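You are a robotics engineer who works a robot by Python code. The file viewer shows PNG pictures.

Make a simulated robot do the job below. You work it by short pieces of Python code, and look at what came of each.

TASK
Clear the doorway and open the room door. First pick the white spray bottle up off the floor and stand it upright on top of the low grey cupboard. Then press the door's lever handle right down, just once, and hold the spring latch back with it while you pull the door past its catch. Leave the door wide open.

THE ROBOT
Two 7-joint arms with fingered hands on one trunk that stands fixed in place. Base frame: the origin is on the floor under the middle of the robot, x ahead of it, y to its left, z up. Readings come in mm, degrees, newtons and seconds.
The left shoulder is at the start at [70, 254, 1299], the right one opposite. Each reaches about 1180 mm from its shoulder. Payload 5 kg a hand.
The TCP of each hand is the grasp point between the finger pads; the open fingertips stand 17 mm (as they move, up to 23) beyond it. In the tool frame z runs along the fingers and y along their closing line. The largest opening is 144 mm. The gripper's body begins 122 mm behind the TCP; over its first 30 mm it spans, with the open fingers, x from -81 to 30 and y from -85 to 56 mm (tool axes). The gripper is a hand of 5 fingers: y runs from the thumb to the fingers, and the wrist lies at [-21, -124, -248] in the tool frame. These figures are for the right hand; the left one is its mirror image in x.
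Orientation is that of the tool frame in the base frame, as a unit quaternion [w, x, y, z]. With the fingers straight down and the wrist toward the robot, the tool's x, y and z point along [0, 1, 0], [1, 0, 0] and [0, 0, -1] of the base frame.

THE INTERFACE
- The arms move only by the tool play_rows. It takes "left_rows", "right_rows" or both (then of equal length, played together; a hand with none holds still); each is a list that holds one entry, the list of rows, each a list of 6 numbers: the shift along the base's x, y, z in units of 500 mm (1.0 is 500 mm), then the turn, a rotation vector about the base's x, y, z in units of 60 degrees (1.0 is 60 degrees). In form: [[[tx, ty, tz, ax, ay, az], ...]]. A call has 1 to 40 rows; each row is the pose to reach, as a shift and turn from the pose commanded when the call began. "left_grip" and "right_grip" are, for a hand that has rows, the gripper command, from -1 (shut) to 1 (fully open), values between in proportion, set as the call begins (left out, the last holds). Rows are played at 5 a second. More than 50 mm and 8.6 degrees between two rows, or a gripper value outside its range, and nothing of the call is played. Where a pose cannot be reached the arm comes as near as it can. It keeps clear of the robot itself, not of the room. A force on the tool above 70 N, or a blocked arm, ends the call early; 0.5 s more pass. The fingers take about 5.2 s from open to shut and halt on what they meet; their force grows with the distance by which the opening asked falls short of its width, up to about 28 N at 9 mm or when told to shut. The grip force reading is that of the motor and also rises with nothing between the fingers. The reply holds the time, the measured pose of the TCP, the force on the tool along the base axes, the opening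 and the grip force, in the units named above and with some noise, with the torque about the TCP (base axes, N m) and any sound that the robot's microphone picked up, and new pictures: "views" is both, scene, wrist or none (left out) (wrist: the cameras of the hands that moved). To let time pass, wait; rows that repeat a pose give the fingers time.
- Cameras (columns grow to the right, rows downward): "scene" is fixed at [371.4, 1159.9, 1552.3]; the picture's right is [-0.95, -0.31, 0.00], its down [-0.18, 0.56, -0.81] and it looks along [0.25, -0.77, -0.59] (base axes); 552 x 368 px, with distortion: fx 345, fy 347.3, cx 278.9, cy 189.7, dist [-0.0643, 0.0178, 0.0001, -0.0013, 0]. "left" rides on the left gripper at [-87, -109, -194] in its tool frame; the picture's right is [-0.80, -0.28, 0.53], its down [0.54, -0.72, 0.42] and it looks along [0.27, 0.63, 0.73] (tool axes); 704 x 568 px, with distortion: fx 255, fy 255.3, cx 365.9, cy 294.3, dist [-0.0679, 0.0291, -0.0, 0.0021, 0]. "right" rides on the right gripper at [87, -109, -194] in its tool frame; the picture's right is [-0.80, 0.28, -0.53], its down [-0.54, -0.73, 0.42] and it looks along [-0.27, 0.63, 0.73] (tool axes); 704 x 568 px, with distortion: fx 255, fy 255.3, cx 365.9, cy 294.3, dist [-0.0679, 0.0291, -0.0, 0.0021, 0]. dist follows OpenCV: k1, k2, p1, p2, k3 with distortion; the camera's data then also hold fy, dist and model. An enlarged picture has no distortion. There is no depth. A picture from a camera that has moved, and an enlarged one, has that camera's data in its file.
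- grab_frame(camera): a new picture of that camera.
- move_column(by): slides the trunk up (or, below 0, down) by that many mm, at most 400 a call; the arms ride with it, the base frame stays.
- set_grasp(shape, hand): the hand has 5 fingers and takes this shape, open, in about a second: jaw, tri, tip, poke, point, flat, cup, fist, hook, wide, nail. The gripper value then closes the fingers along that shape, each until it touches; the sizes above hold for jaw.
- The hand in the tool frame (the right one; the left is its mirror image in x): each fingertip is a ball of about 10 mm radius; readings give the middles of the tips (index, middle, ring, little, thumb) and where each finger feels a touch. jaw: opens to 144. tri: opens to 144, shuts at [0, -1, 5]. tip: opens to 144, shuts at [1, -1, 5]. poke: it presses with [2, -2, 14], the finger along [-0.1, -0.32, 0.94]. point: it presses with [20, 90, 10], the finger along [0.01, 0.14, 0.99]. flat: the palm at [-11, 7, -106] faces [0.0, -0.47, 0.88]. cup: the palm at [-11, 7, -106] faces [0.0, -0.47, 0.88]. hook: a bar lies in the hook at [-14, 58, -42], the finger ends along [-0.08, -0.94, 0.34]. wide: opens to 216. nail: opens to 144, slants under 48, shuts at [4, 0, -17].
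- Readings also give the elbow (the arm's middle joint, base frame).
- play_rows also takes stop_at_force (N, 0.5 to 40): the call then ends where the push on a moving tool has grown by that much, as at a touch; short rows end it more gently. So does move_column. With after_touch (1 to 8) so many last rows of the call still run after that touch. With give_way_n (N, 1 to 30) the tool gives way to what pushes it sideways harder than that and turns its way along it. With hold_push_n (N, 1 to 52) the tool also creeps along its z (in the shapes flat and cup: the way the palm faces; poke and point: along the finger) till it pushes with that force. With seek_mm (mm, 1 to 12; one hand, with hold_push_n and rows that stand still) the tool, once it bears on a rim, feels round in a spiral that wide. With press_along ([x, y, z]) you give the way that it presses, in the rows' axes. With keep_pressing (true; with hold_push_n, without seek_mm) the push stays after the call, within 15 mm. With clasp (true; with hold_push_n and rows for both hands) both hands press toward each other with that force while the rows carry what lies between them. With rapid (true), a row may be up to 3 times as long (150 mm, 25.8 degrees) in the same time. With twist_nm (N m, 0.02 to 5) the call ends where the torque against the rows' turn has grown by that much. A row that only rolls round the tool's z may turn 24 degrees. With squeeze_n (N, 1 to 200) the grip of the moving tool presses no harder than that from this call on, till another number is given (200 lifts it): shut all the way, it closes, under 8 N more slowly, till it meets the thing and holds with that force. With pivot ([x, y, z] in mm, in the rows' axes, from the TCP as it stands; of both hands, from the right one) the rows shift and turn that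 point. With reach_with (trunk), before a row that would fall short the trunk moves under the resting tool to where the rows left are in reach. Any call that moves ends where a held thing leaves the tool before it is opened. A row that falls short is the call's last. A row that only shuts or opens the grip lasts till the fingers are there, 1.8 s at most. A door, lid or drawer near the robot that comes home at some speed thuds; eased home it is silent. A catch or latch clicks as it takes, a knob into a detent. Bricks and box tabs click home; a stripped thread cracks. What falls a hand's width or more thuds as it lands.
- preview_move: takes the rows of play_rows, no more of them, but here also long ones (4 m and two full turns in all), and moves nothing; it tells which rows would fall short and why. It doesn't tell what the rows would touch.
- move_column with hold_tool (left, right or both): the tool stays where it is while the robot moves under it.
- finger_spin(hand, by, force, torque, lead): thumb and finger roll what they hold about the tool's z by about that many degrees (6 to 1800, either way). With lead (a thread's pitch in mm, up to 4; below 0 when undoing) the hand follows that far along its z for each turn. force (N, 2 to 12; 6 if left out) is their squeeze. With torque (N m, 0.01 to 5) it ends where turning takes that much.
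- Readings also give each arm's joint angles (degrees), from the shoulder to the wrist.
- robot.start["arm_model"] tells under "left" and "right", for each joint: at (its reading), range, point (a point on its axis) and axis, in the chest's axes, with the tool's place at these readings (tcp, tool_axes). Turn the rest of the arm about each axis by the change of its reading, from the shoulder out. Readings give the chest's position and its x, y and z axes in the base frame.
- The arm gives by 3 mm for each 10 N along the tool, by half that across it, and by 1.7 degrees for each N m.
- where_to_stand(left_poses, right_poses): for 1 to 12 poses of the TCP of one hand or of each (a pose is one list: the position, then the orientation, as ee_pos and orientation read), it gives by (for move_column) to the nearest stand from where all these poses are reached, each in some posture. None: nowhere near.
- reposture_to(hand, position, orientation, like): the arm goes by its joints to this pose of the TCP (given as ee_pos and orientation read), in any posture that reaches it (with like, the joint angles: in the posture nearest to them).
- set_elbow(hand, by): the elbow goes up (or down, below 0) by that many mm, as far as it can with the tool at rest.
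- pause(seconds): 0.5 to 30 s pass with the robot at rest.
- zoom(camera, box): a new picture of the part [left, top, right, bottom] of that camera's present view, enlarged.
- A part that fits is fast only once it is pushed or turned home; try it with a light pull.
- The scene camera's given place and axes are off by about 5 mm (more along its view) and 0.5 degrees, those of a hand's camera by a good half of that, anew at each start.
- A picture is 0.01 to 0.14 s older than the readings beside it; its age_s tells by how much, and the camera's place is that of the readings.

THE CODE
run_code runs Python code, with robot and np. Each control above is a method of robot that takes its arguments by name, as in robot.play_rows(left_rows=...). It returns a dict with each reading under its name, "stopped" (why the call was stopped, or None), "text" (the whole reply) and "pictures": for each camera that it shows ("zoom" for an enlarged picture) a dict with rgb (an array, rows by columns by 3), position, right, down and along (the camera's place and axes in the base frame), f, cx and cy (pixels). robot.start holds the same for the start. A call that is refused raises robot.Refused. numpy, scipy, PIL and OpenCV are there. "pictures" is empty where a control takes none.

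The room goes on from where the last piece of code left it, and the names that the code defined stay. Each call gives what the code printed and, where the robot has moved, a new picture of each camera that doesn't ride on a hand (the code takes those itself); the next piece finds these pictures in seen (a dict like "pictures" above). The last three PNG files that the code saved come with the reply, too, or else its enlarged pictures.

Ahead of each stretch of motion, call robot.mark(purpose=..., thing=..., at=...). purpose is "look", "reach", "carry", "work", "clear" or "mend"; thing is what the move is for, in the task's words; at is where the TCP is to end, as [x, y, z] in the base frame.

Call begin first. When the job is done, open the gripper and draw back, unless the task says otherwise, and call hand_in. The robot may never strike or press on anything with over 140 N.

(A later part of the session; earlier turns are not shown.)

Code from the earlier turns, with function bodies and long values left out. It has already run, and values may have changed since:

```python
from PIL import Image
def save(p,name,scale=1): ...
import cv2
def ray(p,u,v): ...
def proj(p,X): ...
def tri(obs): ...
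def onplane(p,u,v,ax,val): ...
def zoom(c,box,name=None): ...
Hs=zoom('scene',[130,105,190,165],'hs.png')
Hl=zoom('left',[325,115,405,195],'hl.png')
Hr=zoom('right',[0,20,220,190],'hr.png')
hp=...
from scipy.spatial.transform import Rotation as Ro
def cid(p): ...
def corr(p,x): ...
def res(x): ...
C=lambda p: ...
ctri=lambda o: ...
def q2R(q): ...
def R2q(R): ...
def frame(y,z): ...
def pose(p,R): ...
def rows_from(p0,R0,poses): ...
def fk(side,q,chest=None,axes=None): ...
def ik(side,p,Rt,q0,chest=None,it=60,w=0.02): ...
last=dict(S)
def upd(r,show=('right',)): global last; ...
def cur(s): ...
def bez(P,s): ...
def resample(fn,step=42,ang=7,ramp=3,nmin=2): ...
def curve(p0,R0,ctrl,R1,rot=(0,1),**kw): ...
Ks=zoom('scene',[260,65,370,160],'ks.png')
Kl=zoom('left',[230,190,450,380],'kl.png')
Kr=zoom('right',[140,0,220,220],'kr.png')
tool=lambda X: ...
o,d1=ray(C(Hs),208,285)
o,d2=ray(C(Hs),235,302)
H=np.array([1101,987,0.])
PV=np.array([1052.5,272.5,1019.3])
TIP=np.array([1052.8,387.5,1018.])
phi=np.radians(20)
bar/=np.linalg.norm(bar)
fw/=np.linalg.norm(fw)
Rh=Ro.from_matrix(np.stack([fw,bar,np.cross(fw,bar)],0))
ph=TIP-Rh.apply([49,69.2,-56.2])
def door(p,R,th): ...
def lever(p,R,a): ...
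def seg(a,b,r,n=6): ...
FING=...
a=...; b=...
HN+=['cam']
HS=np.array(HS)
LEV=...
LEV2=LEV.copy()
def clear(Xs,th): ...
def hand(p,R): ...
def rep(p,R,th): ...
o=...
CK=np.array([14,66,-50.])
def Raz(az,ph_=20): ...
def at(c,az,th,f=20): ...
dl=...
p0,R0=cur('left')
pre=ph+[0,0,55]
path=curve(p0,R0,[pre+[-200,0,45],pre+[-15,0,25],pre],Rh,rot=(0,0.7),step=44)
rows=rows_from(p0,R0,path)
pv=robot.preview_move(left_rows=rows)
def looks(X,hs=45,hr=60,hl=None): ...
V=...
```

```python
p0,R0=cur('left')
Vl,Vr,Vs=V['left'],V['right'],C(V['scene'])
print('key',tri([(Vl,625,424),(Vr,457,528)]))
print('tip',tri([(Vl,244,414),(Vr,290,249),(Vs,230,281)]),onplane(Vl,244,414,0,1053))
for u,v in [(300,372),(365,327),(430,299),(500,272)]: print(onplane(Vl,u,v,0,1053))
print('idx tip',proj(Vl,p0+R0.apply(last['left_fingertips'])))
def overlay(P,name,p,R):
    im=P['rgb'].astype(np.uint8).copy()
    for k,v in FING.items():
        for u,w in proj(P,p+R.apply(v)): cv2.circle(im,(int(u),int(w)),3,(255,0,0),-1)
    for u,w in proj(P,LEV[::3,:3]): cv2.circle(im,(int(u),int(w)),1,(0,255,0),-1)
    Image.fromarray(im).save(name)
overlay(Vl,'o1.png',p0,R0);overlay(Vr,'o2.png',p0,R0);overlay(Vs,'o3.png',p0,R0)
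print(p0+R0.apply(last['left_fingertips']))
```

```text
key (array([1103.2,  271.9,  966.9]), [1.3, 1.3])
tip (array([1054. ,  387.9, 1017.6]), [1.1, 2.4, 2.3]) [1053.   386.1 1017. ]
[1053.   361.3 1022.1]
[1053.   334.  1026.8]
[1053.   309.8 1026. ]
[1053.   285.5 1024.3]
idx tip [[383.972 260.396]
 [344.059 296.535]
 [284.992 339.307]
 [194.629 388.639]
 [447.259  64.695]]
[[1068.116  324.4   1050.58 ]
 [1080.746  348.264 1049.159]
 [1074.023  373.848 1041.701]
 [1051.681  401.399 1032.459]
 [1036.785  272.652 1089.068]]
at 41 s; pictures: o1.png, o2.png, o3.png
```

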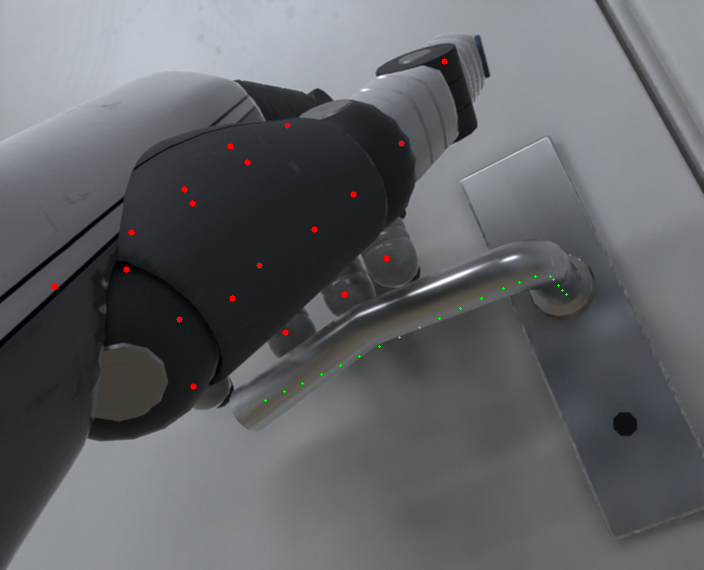

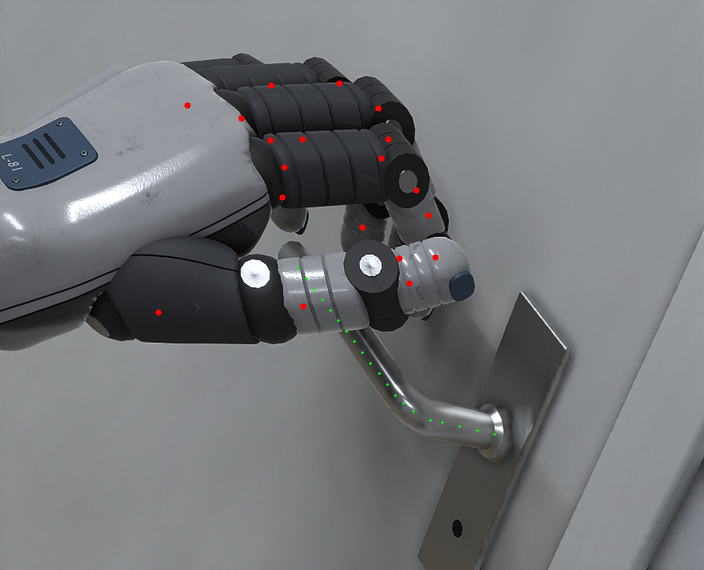

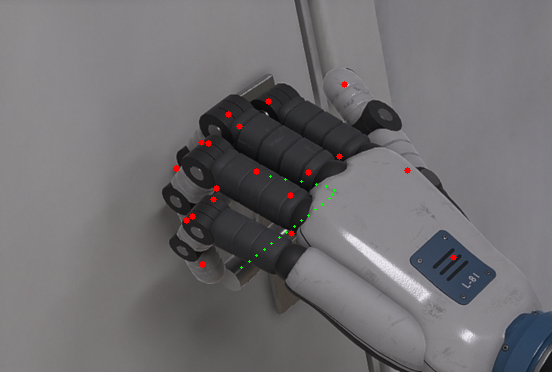

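```python
path=curve(p0,R0,[p0+[9,1,-10],p0+[6,1,-38],p0+[0,1,-53]],R0,step=5,ramp=1)
r=upd(robot.play_rows(left_rows=rows_from(p0,R0,path),stop_at_force=4),('left',))
V=looks([1050,330,1020],hl=130)
```

```text
t 43.7 stopped None
left {'ee_pos': [1075.9, 327.6, 943.0], 'orientation': [0.456, 0.584, 0.576, 0.345], 'ft_force': [2.3, -0.7, 3.2], 'ft_torque': [0.03, 0.21, -0.01], 'opening': 39.8, 'finger_force': 0.1, 'shape': 'hook', 'fingertips': [[-11.6, 48.6, -23.9], [14.0, 52.1, -14.9], [41.3, 44.1, -22.2], [67.2, 30.0, -42.8], [-69.9, 67.9, -59.1]], 'touch': [[-14.8, 68.5, -50.5], None, [42.6, 64.0, -48.5], None, None], 'joint angles': [35.7, 11.8, -5.1, 54.9, -7.7, 17.7, 28.5], 'elbow': [365.5, 347.2, 946.9], "joints allow a turn about the tool's z of": [290.0, -40.0]}
{'trunk travel left (down, up)': [-396.0, 544.0], 'chest position': [7.5, -1.1, 1297.6]}
at 44 s; pictures: scene, v_scene.png, v_right.png, v_left.png
```

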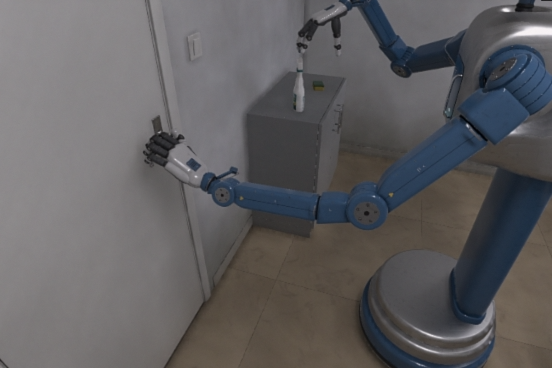

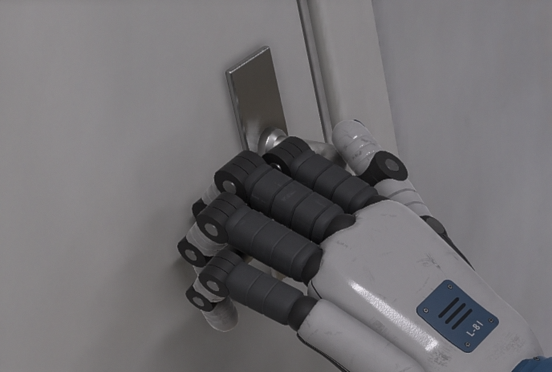

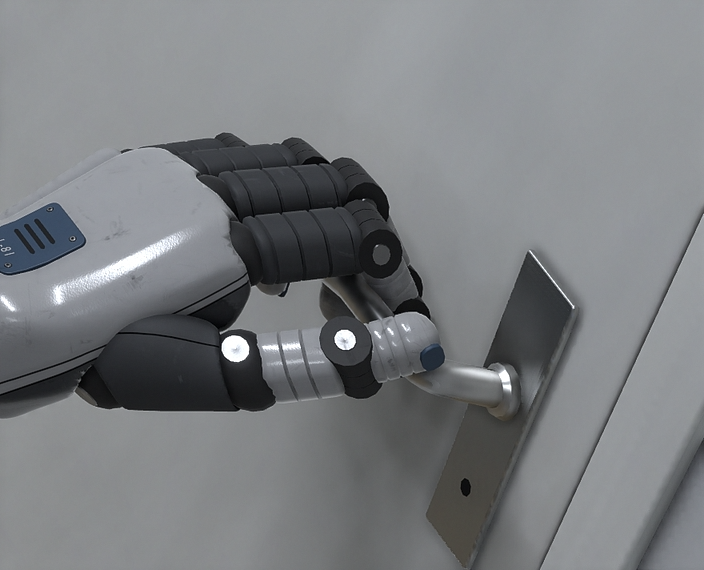

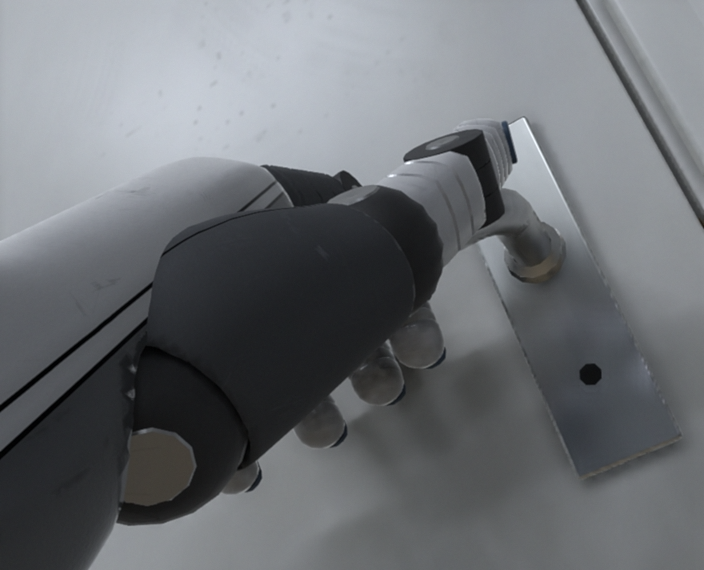

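```python
pk,Rk=cur('left')
def levtorque(th=0):
    p,R=cur('left');F=np.array(last['left_ft_force']);T=np.array(last['left_ft_torque'])
    pv,D=door(PV,Ro.identity(),th)
    return float((T+np.cross((p-pv)/1000,F))@D.apply([1,0,0]))
cmd=(pk,Rk)
def go(path,**kw):
    global cmd
    r=upd(robot.play_rows(left_rows=rows_from(*cmd,path),**kw),('left',))
    cmd=path[-1] if r['stopped'] is None else cur('left')
    return r
robot.mark(purpose='work',thing="door's lever handle",at=lever(pk,Rk,45)[0].tolist())
r=go([lever(pk+[min(2,a/5),0,0],Rk,a) for a in [1.5,4,7,10,13,16,19,22,25,28,30]],stop_at_force=38)
print(levtorque(),cmd[0],np.degrees((cur('left')[1]*Rk.inv()).as_rotvec()))
V=looks([1050,310,1000],hl=130)
```

```text
t 46.4 stopped None
left {'ee_pos': [1077.0, 282.9, 925.8], 'orientation': [0.592, 0.447, 0.644, 0.186], 'ft_force': [-0.2, 2.0, 3.7], 'ft_torque': [0.06, 0.05, -0.14], 'opening': 39.8, 'finger_force': 0.0, 'shape': 'hook', 'fingertips': [[-10.4, 46.5, -23.6], [14.0, 52.1, -14.9], [39.9, 45.6, -22.1], [67.2, 30.0, -42.8], [-71.2, 68.8, -59.6]], 'touch': [[-14.4, 67.5, -54.4], None, [41.7, 66.7, -55.3], None, [-64.7, 59.6, -55.9]], 'joint angles': [35.7, 2.4, 3.5, 50.9, 2.8, 19.9, 35.5], 'elbow': [371.1, 272.7, 940.6], "joints allow a turn about the tool's z of": [280.0, -30.0]}
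{'trunk travel left (down, up)': [-396.0, 544.0], 'chest position': [7.1, -1.5, 1297.6]}
0.2854799999999999 [1077.9    282.068  925.672] [-29.786  -0.201  -0.093]
at 46 s; pictures: scene, v_scene.png, v_right.png, v_left.png
```

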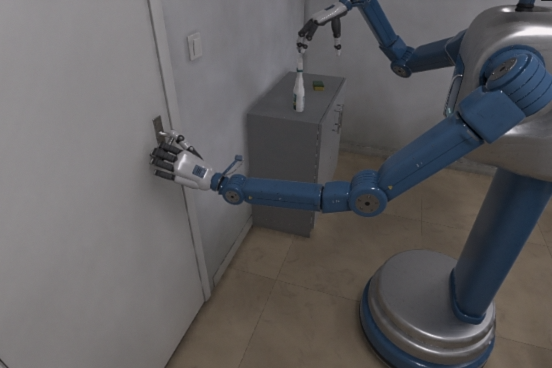

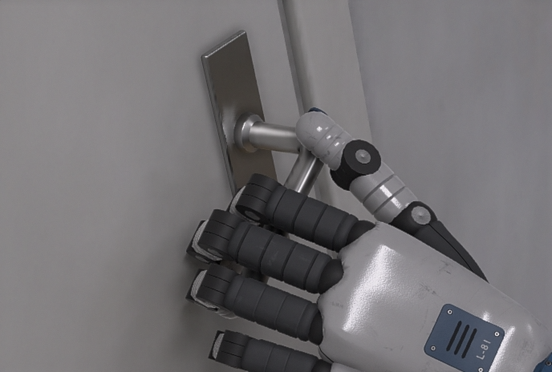

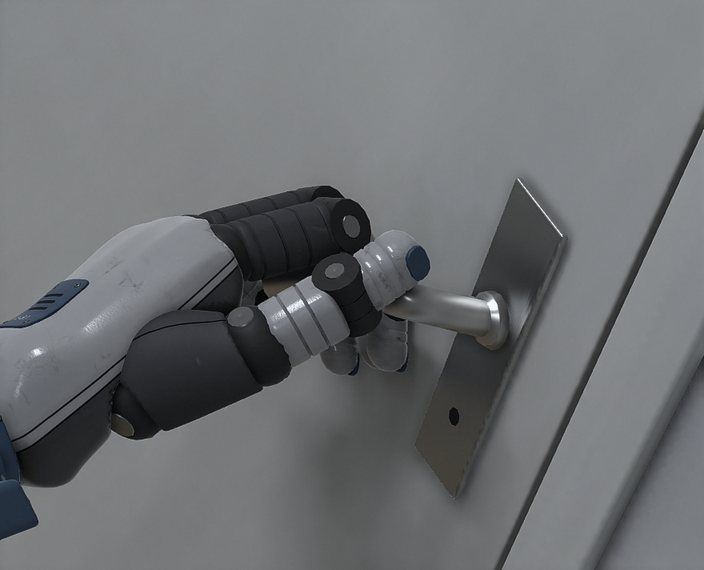

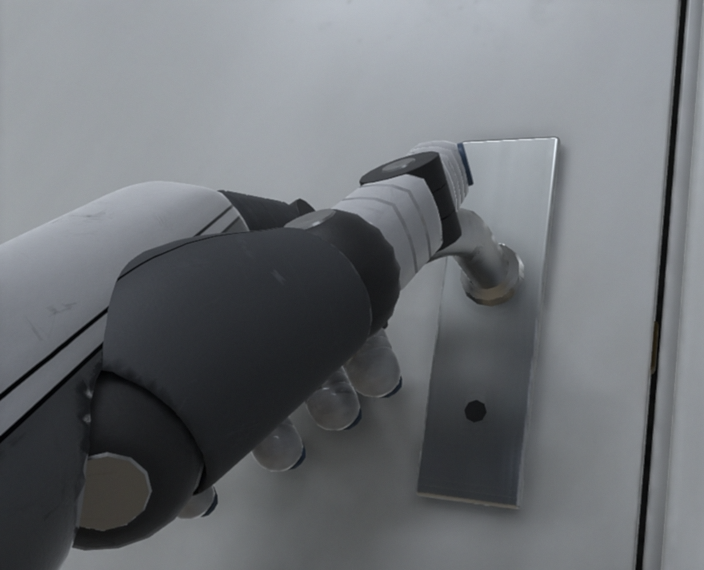

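```python
r=go([lever(pk+[2,0,0],Rk,a) for a in np.arange(31.5,61,1.5)],stop_at_force=12)
print(r['text'][:400])
print(levtorque(),cmd[0],np.degrees((cur('left')[1]*Rk.inv()).as_rotvec()))
V=looks([1050,300,1000],hl=130)
```

```text
t 49.5 stopped stopped in row 13 (left hand): the force on the tool changed by as much as was asked; the commanded pose now lies on the row's line, as far along as the tool got
left {'ee_pos': [1076.6, 262.7, 933.3], 'orientation': [0.643, 0.373, 0.661, 0.098], 'ft_force': [1.7, 7.3, 4.4], 'ft_torque': [0.34, 0.17, -0.36], 'opening': 39.7, 'finger_force': 0.0, 'shape': 'hook', 'fingertips': [[-11.8, 47.0, -24.5], [14.0, 52.1, -14.9], [40.9, 42.1, -22.1], [67.2, 30.0, -42.8], [-69.4, 68.4, -59.1]], 'touch': [None, None, [44.8, 68.1, -67.4], None, None], 'joint angles': [35.4, -0.4, 4.7, 52.3, 12.9, 17.6, 36.9], 'elbow': [372.2, 253.3, 936.0], "joints allow a turn about the tool's z of": [60.0, -20.0]}
{'trunk travel left (down, up)': [-396.0, 544.0], 'chest position': [7.3, -1.1, 1297.8], 'stopped in row 13 (left hand)': "the force on the tool changed by as much as was asked; the commanded pose now lies on the row's line, as far along as the tool got"}
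time_s: 49.5
left_ee_pos: [1076.6, 262.7, 933.3]
left_orientation: [0.643, 0.373, 0.661, 0.098]
left_ft_force: [1.7, 7.3, 4.4]
left_ft_torque: [0.34, 0.17, -0.36]
left_opening: 39.7
left_finger_force: 0.0
left_shape: hook
left_fingertips: [[-11.8, 47.0, -24.5], [14.0, 52.1, -14.9], [40.9, 42.1, -22.1], [67.2, 30.0, -42.8], [-69.4, 68.4, -59.1]]
left_touch: [-, -, [44.8, 68.1, -67.4], -, -]
left_jo
0.92468 [1076.6  262.7  933.3] [-44.325   0.294  -0.702]
at 49 s; pictures: scene, v_scene.png, v_right.png, v_left.png
```

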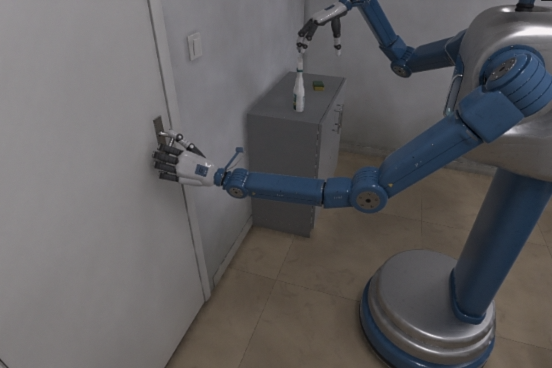

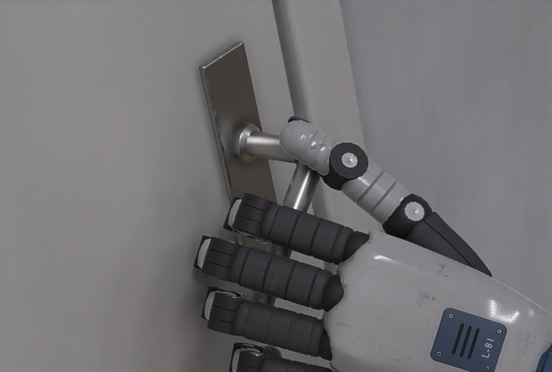

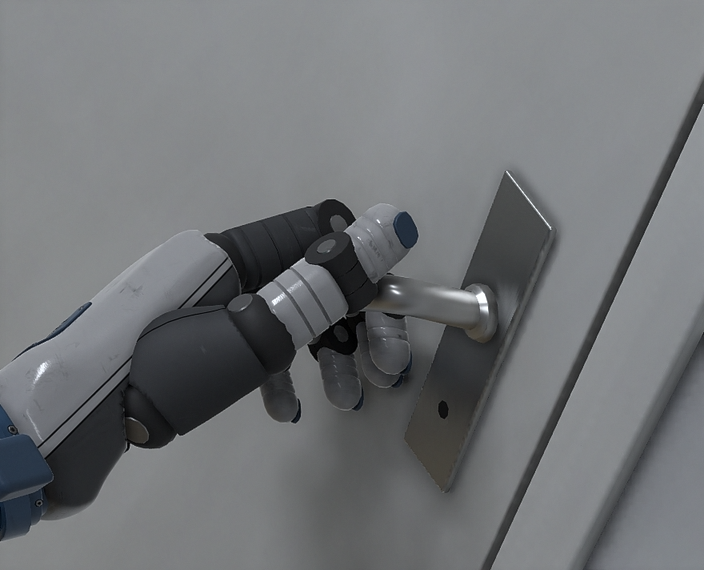

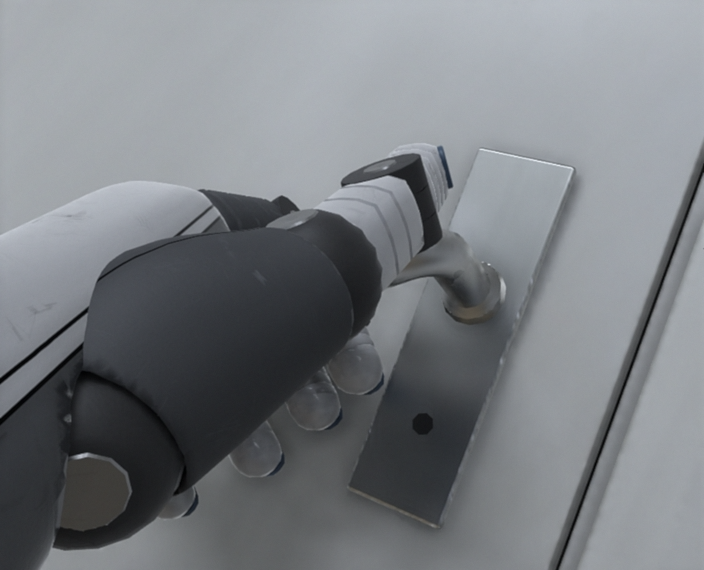

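```python
pd,Rd=cur('left')
sm=lambda s:s*s*(3-2*s)
path=[door(pd,Rd,10*sm(s)) for s in np.linspace(0,1,15)[1:]]
robot.mark(purpose='work',thing="room door",at=path[-1][0].tolist())
r=go(path)
print(levtorque(10),cmd[0])
V=looks(door(np.array([1050,300,1000.]),Rd,10)[0],hs=60,hr=100)
```

```text
t 52.8 stopped None
left {'ee_pos': [950.8, 278.2, 933.5], 'orientation': [0.65, 0.427, 0.627, 0.043], 'ft_force': [0.6, 3.9, 5.5], 'ft_torque': [0.43, 0.06, -0.15], 'opening': 39.9, 'finger_force': 0.1, 'shape': 'hook', 'fingertips': [[-11.8, 47.0, -24.5], [14.0, 52.1, -14.9], [40.0, 43.4, -21.4], [67.2, 30.0, -42.8], [-69.4, 68.4, -59.1]], 'touch': [None, None, [44.9, 67.8, -66.9], None, None], 'joint angles': [18.2, 11.7, -4.6, 78.2, 18.0, 8.8, 47.8], 'elbow': [247.8, 346.2, 875.4], "joints allow a turn about the tool's z of": [270.0, -30.0]}
{'trunk travel left (down, up)': [-396.0, 544.0], 'chest position': [6.6, -0.7, 1297.0]}
0.6986489177210293 [951.197 277.941 933.3  ]
at 53 s; pictures: scene, v_scene.png, v_right.png, v_left.png
```

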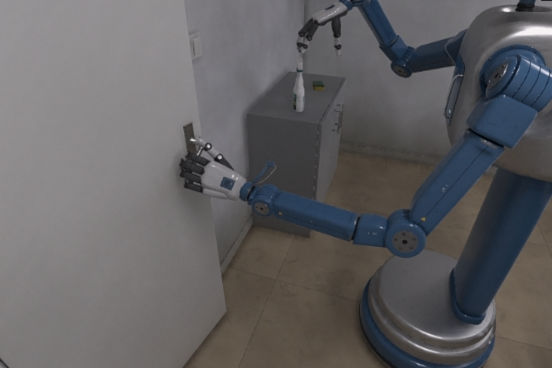

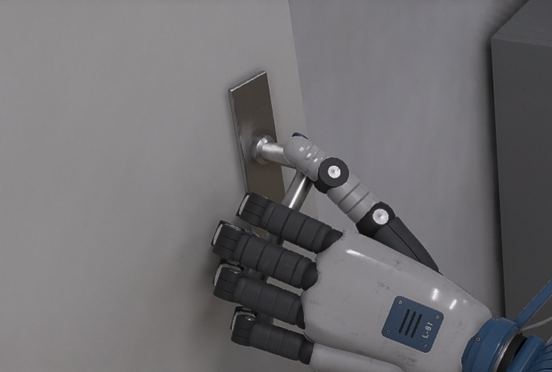

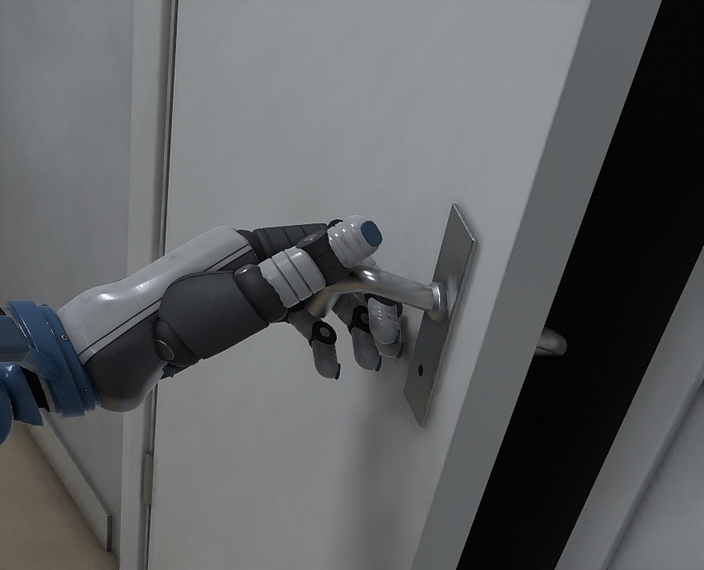

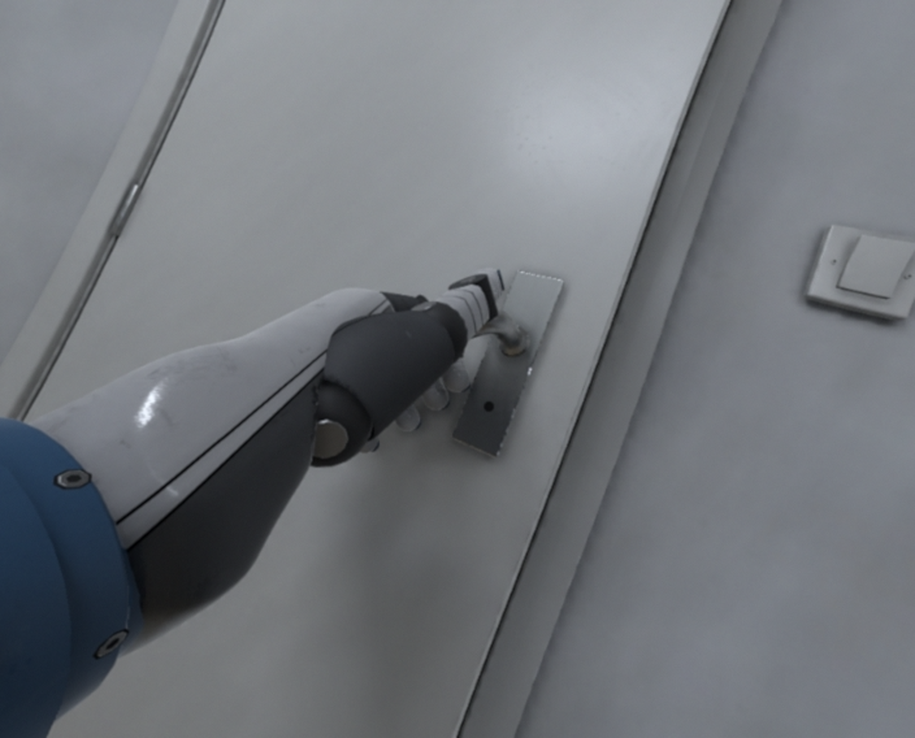

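```python
T1=46
pe,Re=lever(pd,Rd,-44.3);dp=pe-pk;dr=(Re*Rk.inv()).as_rotvec()
def f(s):
    a=sm(min(1,s/0.5))
    p,R=lever(pk+dp*(1-a)+np.array([0,0,4])*a,Ro.from_rotvec(dr*(1-a))*Rk,44.3*(1-a))
    return door(p,R,10+(T1-10)*sm(s))
path=[f(s) for s in np.linspace(0,1,29)[1:]]
pv=robot.preview_move(left_rows=rows_from(*cmd,path));print(pv['text'][:100])
robot.mark(purpose='work',thing="room door",at=path[-1][0].tolist())
if 'every row is in reach' in pv['text']:
    r=go(path)
    V=looks(door(np.array([1050,300,1000.]),Rd,T1)[0],hs=80,hr=None)
```

```text
every row is in reach
left fingertips at the last pose, as now bent (base frame): [[601.0, 547.0, 99
t 58.6 stopped None
left {'ee_pos': [610.1, 547.0, 945.4], 'orientation': [0.559, 0.759, 0.305, 0.138], 'ft_force': [0.2, -0.4, 1.2], 'ft_torque': [0.16, 0.01, -0.06], 'opening': 39.9, 'finger_force': 0.0, 'shape': 'hook', 'fingertips': [[-11.8, 47.0, -24.5], [14.0, 52.1, -14.9], [40.0, 43.4, -21.4], [67.2, 30.0, -42.8], [-69.7, 68.8, -58.1]], 'touch': [None, None, [42.4, 67.4, -53.8], None, [-61.9, 57.4, -57.0]], 'joint angles': [-10.3, 66.7, -10.4, 77.0, 11.1, 70.3, 62.6], 'elbow': [69.5, 680.8, 1105.4], "joints allow a turn about the tool's z of": [290.0, -90.0]}
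{'trunk travel left (down, up)': [-396.0, 544.0], 'chest position': [4.6, 1.4, 1298.1], 'heard': 'thud'}
at 59 s; pictures: scene, v_scene.png, v_right.png, v_left.png
```

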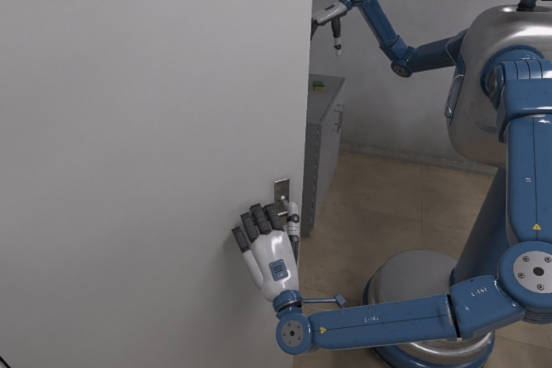

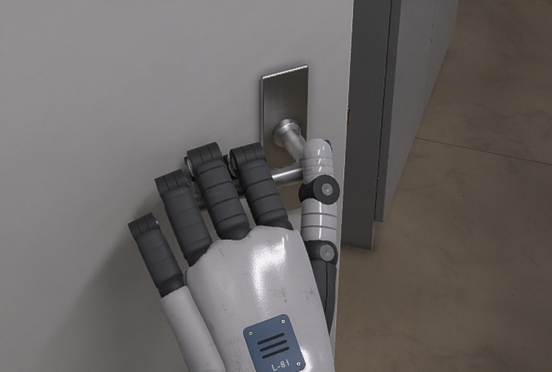

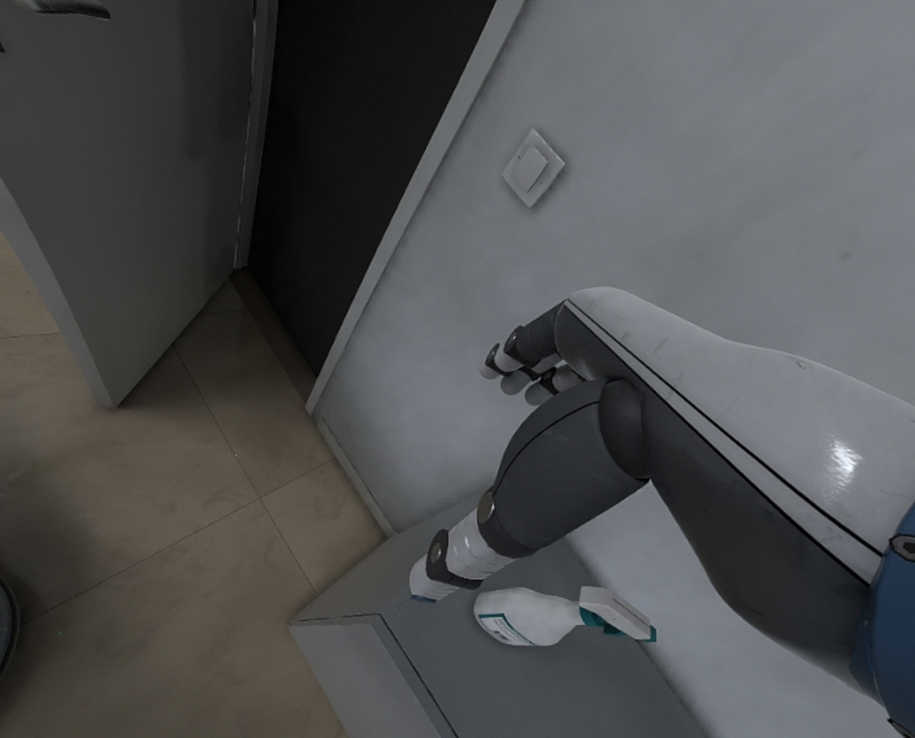

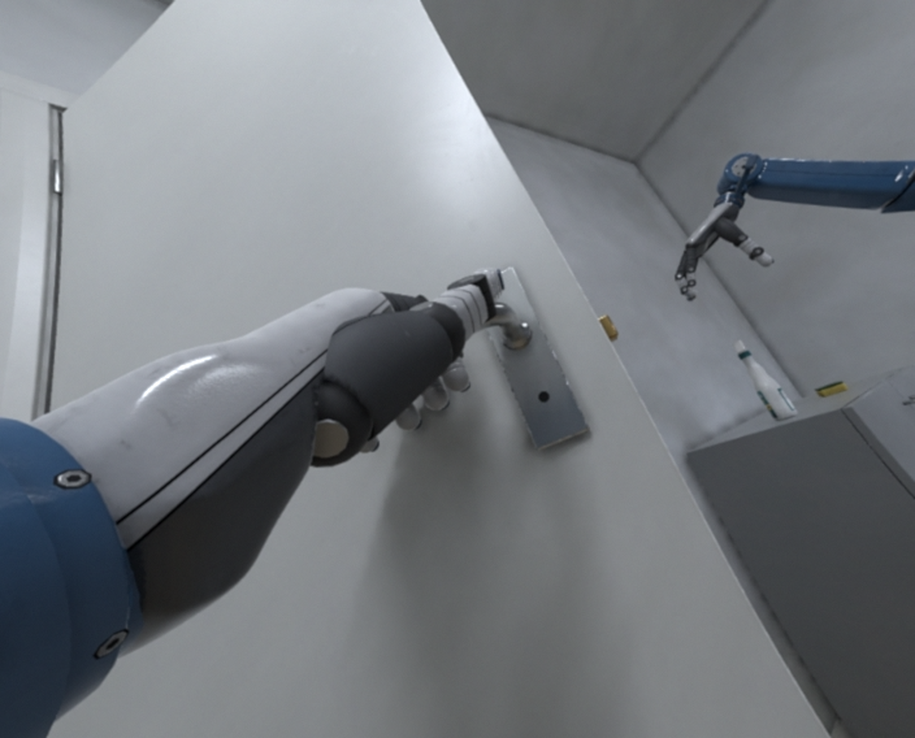

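```python
print(r['text'][-200:])
Vr=V['right']
for u,v in [(97,405),(116,407)]:
    X=onplane(Vr,u/1.3,v/1.3,2,7);print(X,door(X,Rk,-46.3)[0])
print('keyhole',door(tri([(V['left'],543.5/1.3,396.5/1.3)]*1+[(C(V['scene']),286,185)])[0],Rk,-46)[0])
print('rose',door(tri([(V['left'],518/1.3,334/1.3),(C(V['scene']),286,130)])[0],Rk,-46)[0])
from scipy.interpolate import PchipInterpolator
TH=46.3
pl,Rl=door(*cmd,-TH);c0=pl+Rl.apply(CK);print(c0)
dR=(Raz(0).inv()*Rl).as_rotvec()
K=np.array([[*c0,0,1],[*(c0+[4,0,25]),0,1],[*(c0+[2,0,54]),0,1],[*(c0+[-35,-25,68]),4,.9],[985,240,1075,18,.6],[1000,135,1010,42,.2],[1110,100,935,72,0],[1215,135,890,102,0],[1228,215,875,116,0],[1218,275,872,120,0]])
tk=np.r_[0,np.cumsum(np.linalg.norm(np.diff(K[:,:3],axis=0),axis=1))];tk/=tk[-1]
sp=PchipInterpolator(tk,K)
def fn(s):
    k=sp(s);R=Raz(k[3])*Ro.from_rotvec(dR*k[4]);return door(k[:3]-R.apply(CK),R,TH)
s1=tk[3]
pathA=resample(lambda s:fn(s*s1),step=17,ramp=1.5)+resample(lambda s:fn(s1+s*(1-s1)),step=34,ang=7,ramp=1.5)
q=last['left_joint angles']
for p,R in pathA:
    q,e,ea,P=ik('left',p,R,q,last['chest position'],it=20)
    arm=np.array(seg(P[1],P[3],70)+seg(P[3],P[5],60,10));dd,dl=clear(arm,TH)
    print(p.round(),q.round(),round(e),P[3].round(),rep(p,R,TH),'arm %.0f'%dd.min())
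print(len(pathA),robot.preview_move(left_rows=rows_from(*cmd,pathA+[at((1198,275,872),120+(t-TH)*1.1,t) for t in (55,65,75,85,90)]))['text'])
```

```text
e tool's z of: [290.0, -90.0]
trunk travel left (down, up): [-396.0, 544.0]
chest position: [4.6, 1.4, 1298.1]
chest axes: [[1.0, 0.0, -0.0039], [0.0, 1.0, -0.0008], [0.0039, 0.0008, 1.0]]
heard: thud
[543.5 440.4   7. ] [1111.007  206.309    7.   ]
[577.1 417.5   7. ] [1150.776  214.78     7.   ]
keyhole [1093.81   272.588  967.5  ]
rose [1098.007  271.176 1022.5  ]
[1057.811  353.208 1023.98 ]
[611. 546. 955.] [ -9.  67. -11.  77.  11.  70.  63.] 0 [  72.  682. 1108.] door 10 middle lever 6 little arm 240
[612. 544. 971.] [-10.  69. -10.  79.  12.  69.  63.] 0 [  70.  687. 1119.] door 8 middle lever 7 little arm 238
[612. 545. 988.] [-12.  70.  -8.  81.  13.  68.  63.] 0 [  67.  692. 1133.] door 8 middle lever 7 little arm 239
[ 609.  547. 1004.] [-15.  72.  -5.  82.  15.  67.  63.] 0 [  62.  698. 1148.] door 12 middle lever 14 little arm 242
[ 594.  551. 1011.] [-24.  74.   1.  85.  19.  67.  60.] 0 [  47.  703. 1167.] door 26 middle lever 16 little arm 257
[ 578.  555. 1014.] [-35.  74.   9.  88.  21.  66.  57.] 0 [  28.  705. 1179.] door 40 middle lever 25 little arm 272
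[ 570.  555. 1015.] [-38.  73.  14.  90.  21.  64.  57.] 0 [  14.  703. 1176.] door 47 middle lever 28 ring arm 278
[ 555.  554. 1014.] [-44.  69.  20.  93.  19.  62.  57.] 0 [ -15.  695. 1165.] door 57 middle lever 30 ring arm 288
[ 523.  545. 1008.] [-51.  62.  28. 100.  16.  56.  55.] 0 [ -74.  672. 1142.] door 74 middle lever 33 middle arm 303
[496. 530. 999.] [-53.  53.  32. 107.  13.  49.  52.] 0 [-129.  638. 1116.] door 85 middle lever 41 ring arm 309
[476. 508. 987.] [-54.  45.  32. 114.  11.  42.  47.] 0 [-173.  595. 1085.] door 84 index lever 48 ring arm 308
[458. 487. 969.] [-53.  36.  30. 119.   8.  37.  42.] 0 [-209.  542. 1054.] door 84 middle lever 65 ring arm 312
[445. 468. 950.] [-52.  27.  28. 123.   6.  32.  36.] 0 [-235.  482. 1023.] door 88 middle lever 85 ring arm 318
[438. 454. 932.] [-50.  19.  26. 125.   3.  29.  31.] 0 [-249.  420.  995.] door 92 middle lever 100 ring arm 323
[440. 440. 915.] [-48.  11.  23. 126.   1.  26.  25.] 0 [-249.  353.  967.] door 89 middle lever 109 ring arm 320
[451. 419. 897.] [-44.   2.  20. 126.  -2.  24.  19.] 0 [-234.  280.  940.] door 81 middle lever 116 ring arm 312
[466. 396. 880.] [-40.  -8.  18. 125.  -5.  23.  12.] 0 [-208.  203.  922.] door 74 middle lever 126 ring arm 303
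[483. 376. 864.] [-36. -17.  17. 123.  -6.  23.   4.] 0 [-173.  129.  915.] door 71 ring lever 138 ring arm 298
[501. 360. 851.] [-33. -23.  16. 120.  -2.  26.  -8.] 2 [-138.   79.  914.] door 68 ring lever 146 ring arm 293
[523. 346. 839.] [-29. -23.  12. 116.  14.  30. -30.] 6 [-114.   77.  904.] door 66 middle lever 150 middle arm 287
[547. 335. 829.] [-25. -23.   7. 110.  29.  37. -49.] 2 [-84.  74. 892.] door 62 ring lever 150 middle arm 287
[570. 328. 819.] [-20. -23.   4. 105.  37.  46. -60.] 0 [-46.  74. 880.] door 59 ring lever 149 middle arm 285
[589. 328. 811.] [-14. -22.   3.  98.  42.  55. -67.] 0 [ -6.  79. 869.] door 56 ring lever 147 middle arm 280
[613. 344. 803.] [ -8. -21.   4.  92.  46.  62. -71.] 0 [ 43.  86. 861.] door 42 ring lever 137 middle arm 263
[638. 366. 798.] [ -2. -19.   6.  86.  49.  67. -74.] 0 [ 88. 101. 855.] door 34 ring lever 122 middle arm 242
[661. 389. 795.] [  3. -17.   7.  81.  52.  71. -76.] 0 [126. 120. 852.] door 23 little lever 109 middle arm 220
[680. 417. 793.] [  7. -15.   7.  77.  54.  73. -76.] 0 [156. 140. 852.] door 18 little lever 101 middle arm 197
[687. 430. 793.] [  8. -13.   7.  76.  56.  74. -77.] 0 [166. 154. 850.] door 14 little lever 99 middle arm 185
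28 every row is in reach
left fingertips at the last pose, as now bent (base frame): [[417.0, 900.0, 844.0], [394.0, 915.0, 845.0], [367.0, 911.0, 840.0], [335.0, 893.0, 833.0], [468.0, 862.0, 877.0]]
at 59 s; pictures: scene
```

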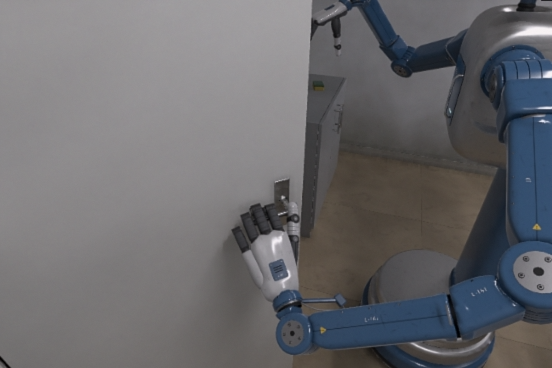

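```python
K[:,3]=[0,0,0,4,18,40,66,95,109,114]
K[1,0]=c0[0]+2;K[2,0]=c0[0]+0
K[-1,0]=1222
sp=PchipInterpolator(tk,K)
def fn2(s):
    return fn(s)
ss=np.linspace(0,1,600);pp=[fn(s) for s in ss]
stp=np.interp(ss[1:],[0,tk[1],tk[2],tk[3],tk[4],tk[7],1],[9,17,19,28,38,36,14])
d=np.r_[0,np.cumsum([max(np.linalg.norm(b[0]-a[0])/st,np.degrees((b[1]*a[1].inv()).magnitude())/7) for a,b,st in zip(pp[:-1],pp[1:],stp)])]
n=int(np.ceil(d[-1]));pathA=[fn(float(np.interp(x,d,ss))) for x in np.linspace(0,d[-1],n+1)[1:]]
print(n,[rep(p,R,46.5) for p,R in pathA])
pv=robot.preview_move(left_rows=rows_from(*cmd,pathA));print(pv['text'][:100])
robot.mark(purpose='reach',thing="room door",at=pathA[-1][0].tolist())
if 'every row is in reach' in pv['text']:
    r=go(pathA)
    V=looks(cmd[0],hs=None,hr=None)
```

```text
27 ['door 8 middle lever 7 little', 'door 8 middle lever 7 little', 'door 8 middle lever 7 little', 'door 13 middle lever 14 little', 'door 32 middle lever 19 little', 'door 52 middle lever 28 ring', 'door 68 middle lever 31 middle', 'door 81 middle lever 37 middle', 'door 82 index lever 44 ring', 'door 81 middle lever 60 ring', 'door 85 middle lever 82 ring', 'door 90 middle lever 99 ring', 'door 86 middle lever 108 ring', 'door 77 middle lever 117 ring', 'door 71 ring lever 130 ring', 'door 67 ring lever 141 ring', 'door 65 ring lever 148 ring', 'door 61 ring lever 151 ring', 'door 58 ring lever 149 middle', 'door 57 ring lever 148 middle', 'door 49 ring lever 142 middle', 'door 39 ring lever 130 middle', 'door 29 little lever 119 middle', 'door 23 little lever 110 middle', 'door 22 little lever 105 middle', 'door 20 little lever 102 middle', 'door 18 little lever 100 middle']
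every row is in reach
left fingertips at the last pose, as now bent (base frame): [[700.0, 412.0, 84
t 65.7 stopped None
left {'ee_pos': [692.5, 422.9, 792.6], 'orientation': [0.115, 0.156, 0.801, 0.567], 'ft_force': [-0.6, -0.7, -0.3], 'ft_torque': [0.01, 0.0, 0.0], 'opening': 39.9, 'finger_force': 0.0, 'shape': 'hook', 'fingertips': [[-11.8, 47.0, -24.5], [14.0, 52.1, -14.9], [40.0, 43.4, -21.4], [67.2, 30.0, -42.8], [-69.7, 68.8, -58.1]], 'joint angles': [10.7, 15.7, -32.1, 79.9, 92.1, 97.5, -82.6], 'elbow': [184.2, 361.8, 854.6], "joints allow a turn about the tool's z of": [100.0, -130.0]}
{'trunk travel left (down, up)': [-396.0, 544.0], 'chest position': [6.7, -1.3, 1298.6]}
at 66 s; pictures: scene, v_scene.png, v_right.png, v_left.png
```

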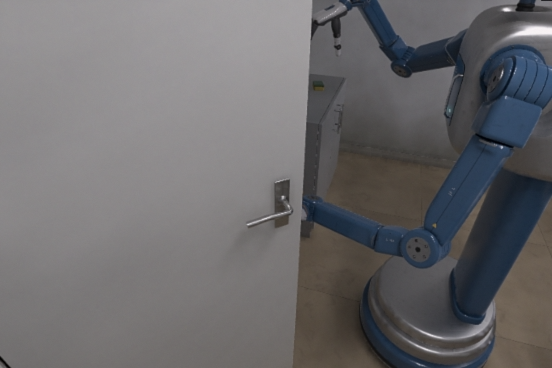

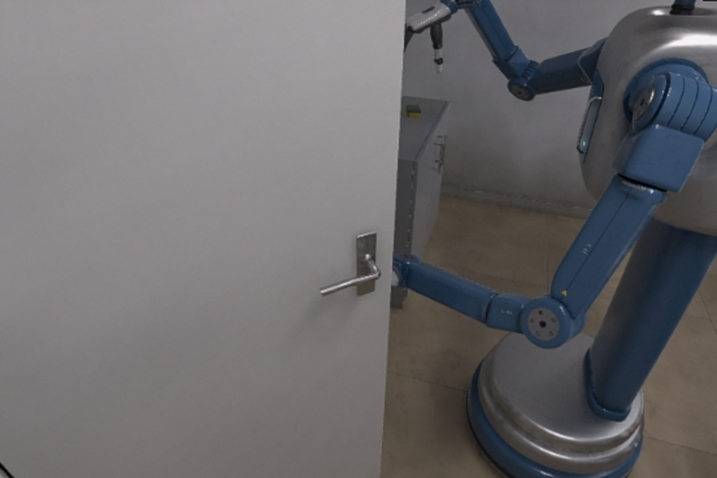

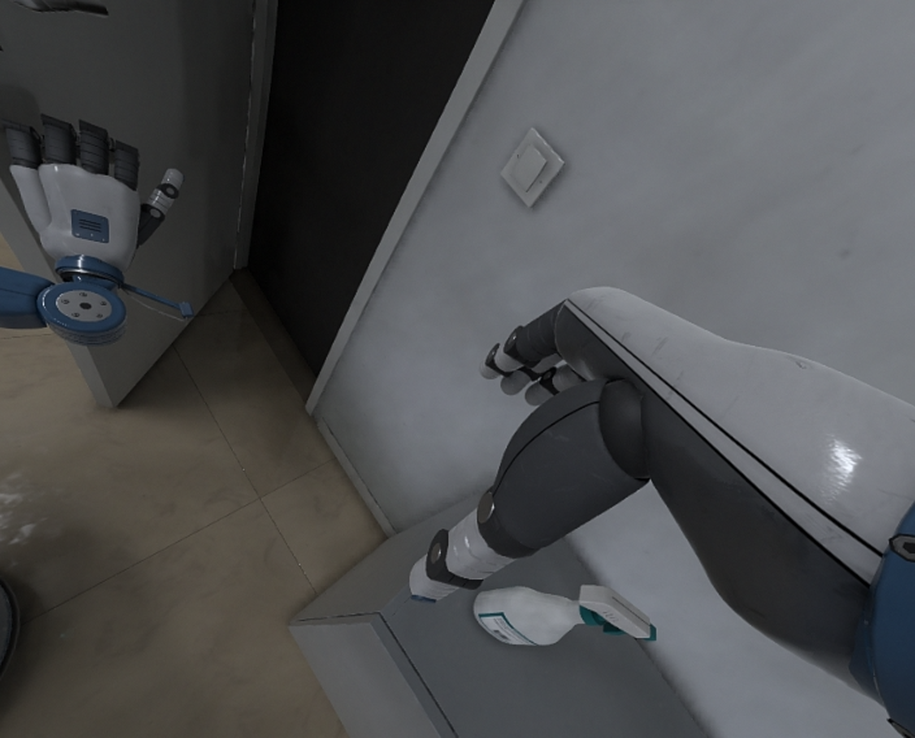

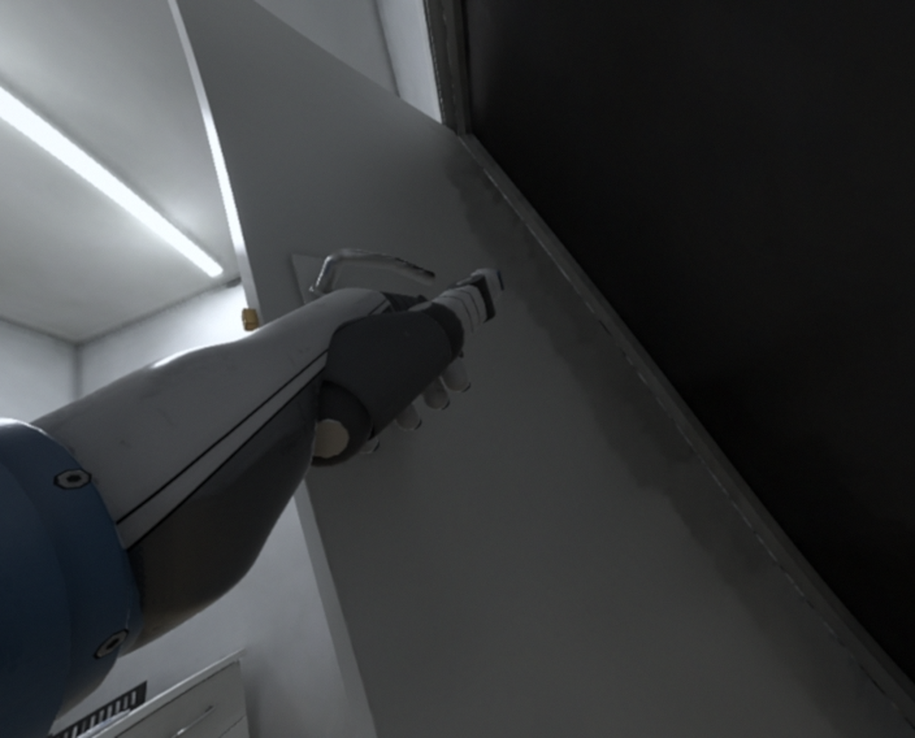

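```python
print('cabinet ray',ray(V['left'],240/1.3,652/1.3),onplane(V['left'],240/1.3,652/1.3,1,1630))
T0,T2=45.0,87.0
def contact(th,az):
    p,R=at((1200,277,872),az,th);dd,dl=clear(hand(p,R),th)
    return at((1200-dd.min(),277,872),az,th)
pc,Rc=contact(T0,112.7);e0=cmd[0]-pc;print(e0)
pathB=[]
for s in np.linspace(0,1,41)[1:]:
    a=sm(s);th=T0+(T2-T0)*a;p,R=contact(th,112.7+(th-T0)*1.15);pathB.append((p+e0*(1-a),R))
q=last['left_joint angles']
for (p,R),s in list(zip(pathB,np.linspace(0,1,41)[1:]))[3::4]:
    th=T0+(T2-T0)*sm(s);q,e,ea,P=ik('left',p,R,q,last['chest position'],w=0)
    dd,dl=clear(np.array(seg(P[1],P[3],70)+seg(P[3],P[5],60,10)),th);print(round(th),q.round(),P[3].round(),rep(p,R,th),round(dd.min()))
pv=robot.preview_move(left_rows=rows_from(*cmd,pathB));print(pv['text'][:100])
robot.mark(purpose='work',thing="room door",at=pathB[-1][0].tolist())
if 'every row is in reach' in pv['text']:
    r=go(pathB)
    V=looks(cmd[0],hs=None,hr=None)
```

```text
cabinet ray (array([690.2, 188.7, 753.8]), array([-0.624,  0.781, -0.018])) [-462.2 1630.   720.6]
[-4.346 -2.105 -0.   ]
46 [ 10.  17. -31.  81.  93.  97. -83.] [175. 368. 857.] door -1 little lever 98 middle 152
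49 [  6.  20. -30.  86.  94.  97. -83.] [144. 392. 858.] door -1 little lever 98 middle 156
54 [  0.  24. -28.  91.  96.  98. -82.] [102. 428. 866.] door -1 little lever 98 middle 162
60 [ -6.  30. -24.  96.  99.  98. -79.] [ 56. 469. 884.] door -0 little lever 98 middle 170
66 [-13.  35. -20.  98. 102.  97. -75.] [ 15. 510. 912.] door 0 ring lever 98 middle 181
72 [-19.  40. -15.  98. 107.  95. -70.] [-14. 544. 943.] door 0 ring lever 98 middle 194
78 [-23.  44. -10.  96. 111.  93. -64.] [-31. 571. 971.] door 0 ring lever 98 middle 205
83 [-25.  47.  -7.  92. 114.  90. -60.] [-37. 588. 991.] door 0 ring lever 98 middle 213
86 [-26.  48.  -5.  89. 116.  88. -57.] [ -37.  598. 1003.] door 0 ring lever 98 middle 217
87 [-26.  49.  -4.  87. 116.  87. -56.] [ -36.  602. 1006.] door 0 ring lever 98 middle 218
every row is in reach
left fingertips at the last pose, as now bent (base frame): [[426.0, 868.0, 84
t 74.6 stopped None
left {'ee_pos': [416.2, 877.4, 791.2], 'orientation': [0.085, 0.11, 0.809, 0.571], 'ft_force': [-0.4, -0.4, -0.1], 'ft_torque': [0.0, 0.03, 0.04], 'opening': 39.9, 'finger_force': 0.1, 'shape': 'hook', 'fingertips': [[-11.8, 47.0, -24.5], [14.0, 52.1, -14.9], [40.0, 43.4, -21.4], [67.2, 30.0, -42.8], [-69.7, 68.8, -58.1]], 'joint angles': [-26.6, 48.1, -4.1, 87.9, 115.0, 87.4, -55.2], 'elbow': [-38.3, 599.9, 1001.5], "joints allow a turn about the tool's z of": [160.0, -250.0]}
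{'trunk travel left (down, up)': [-396.0, 544.0], 'chest position': [5.5, 0.5, 1298.1]}
at 75 s; pictures: scene, v_scene.png, v_right.png, v_left.png
```

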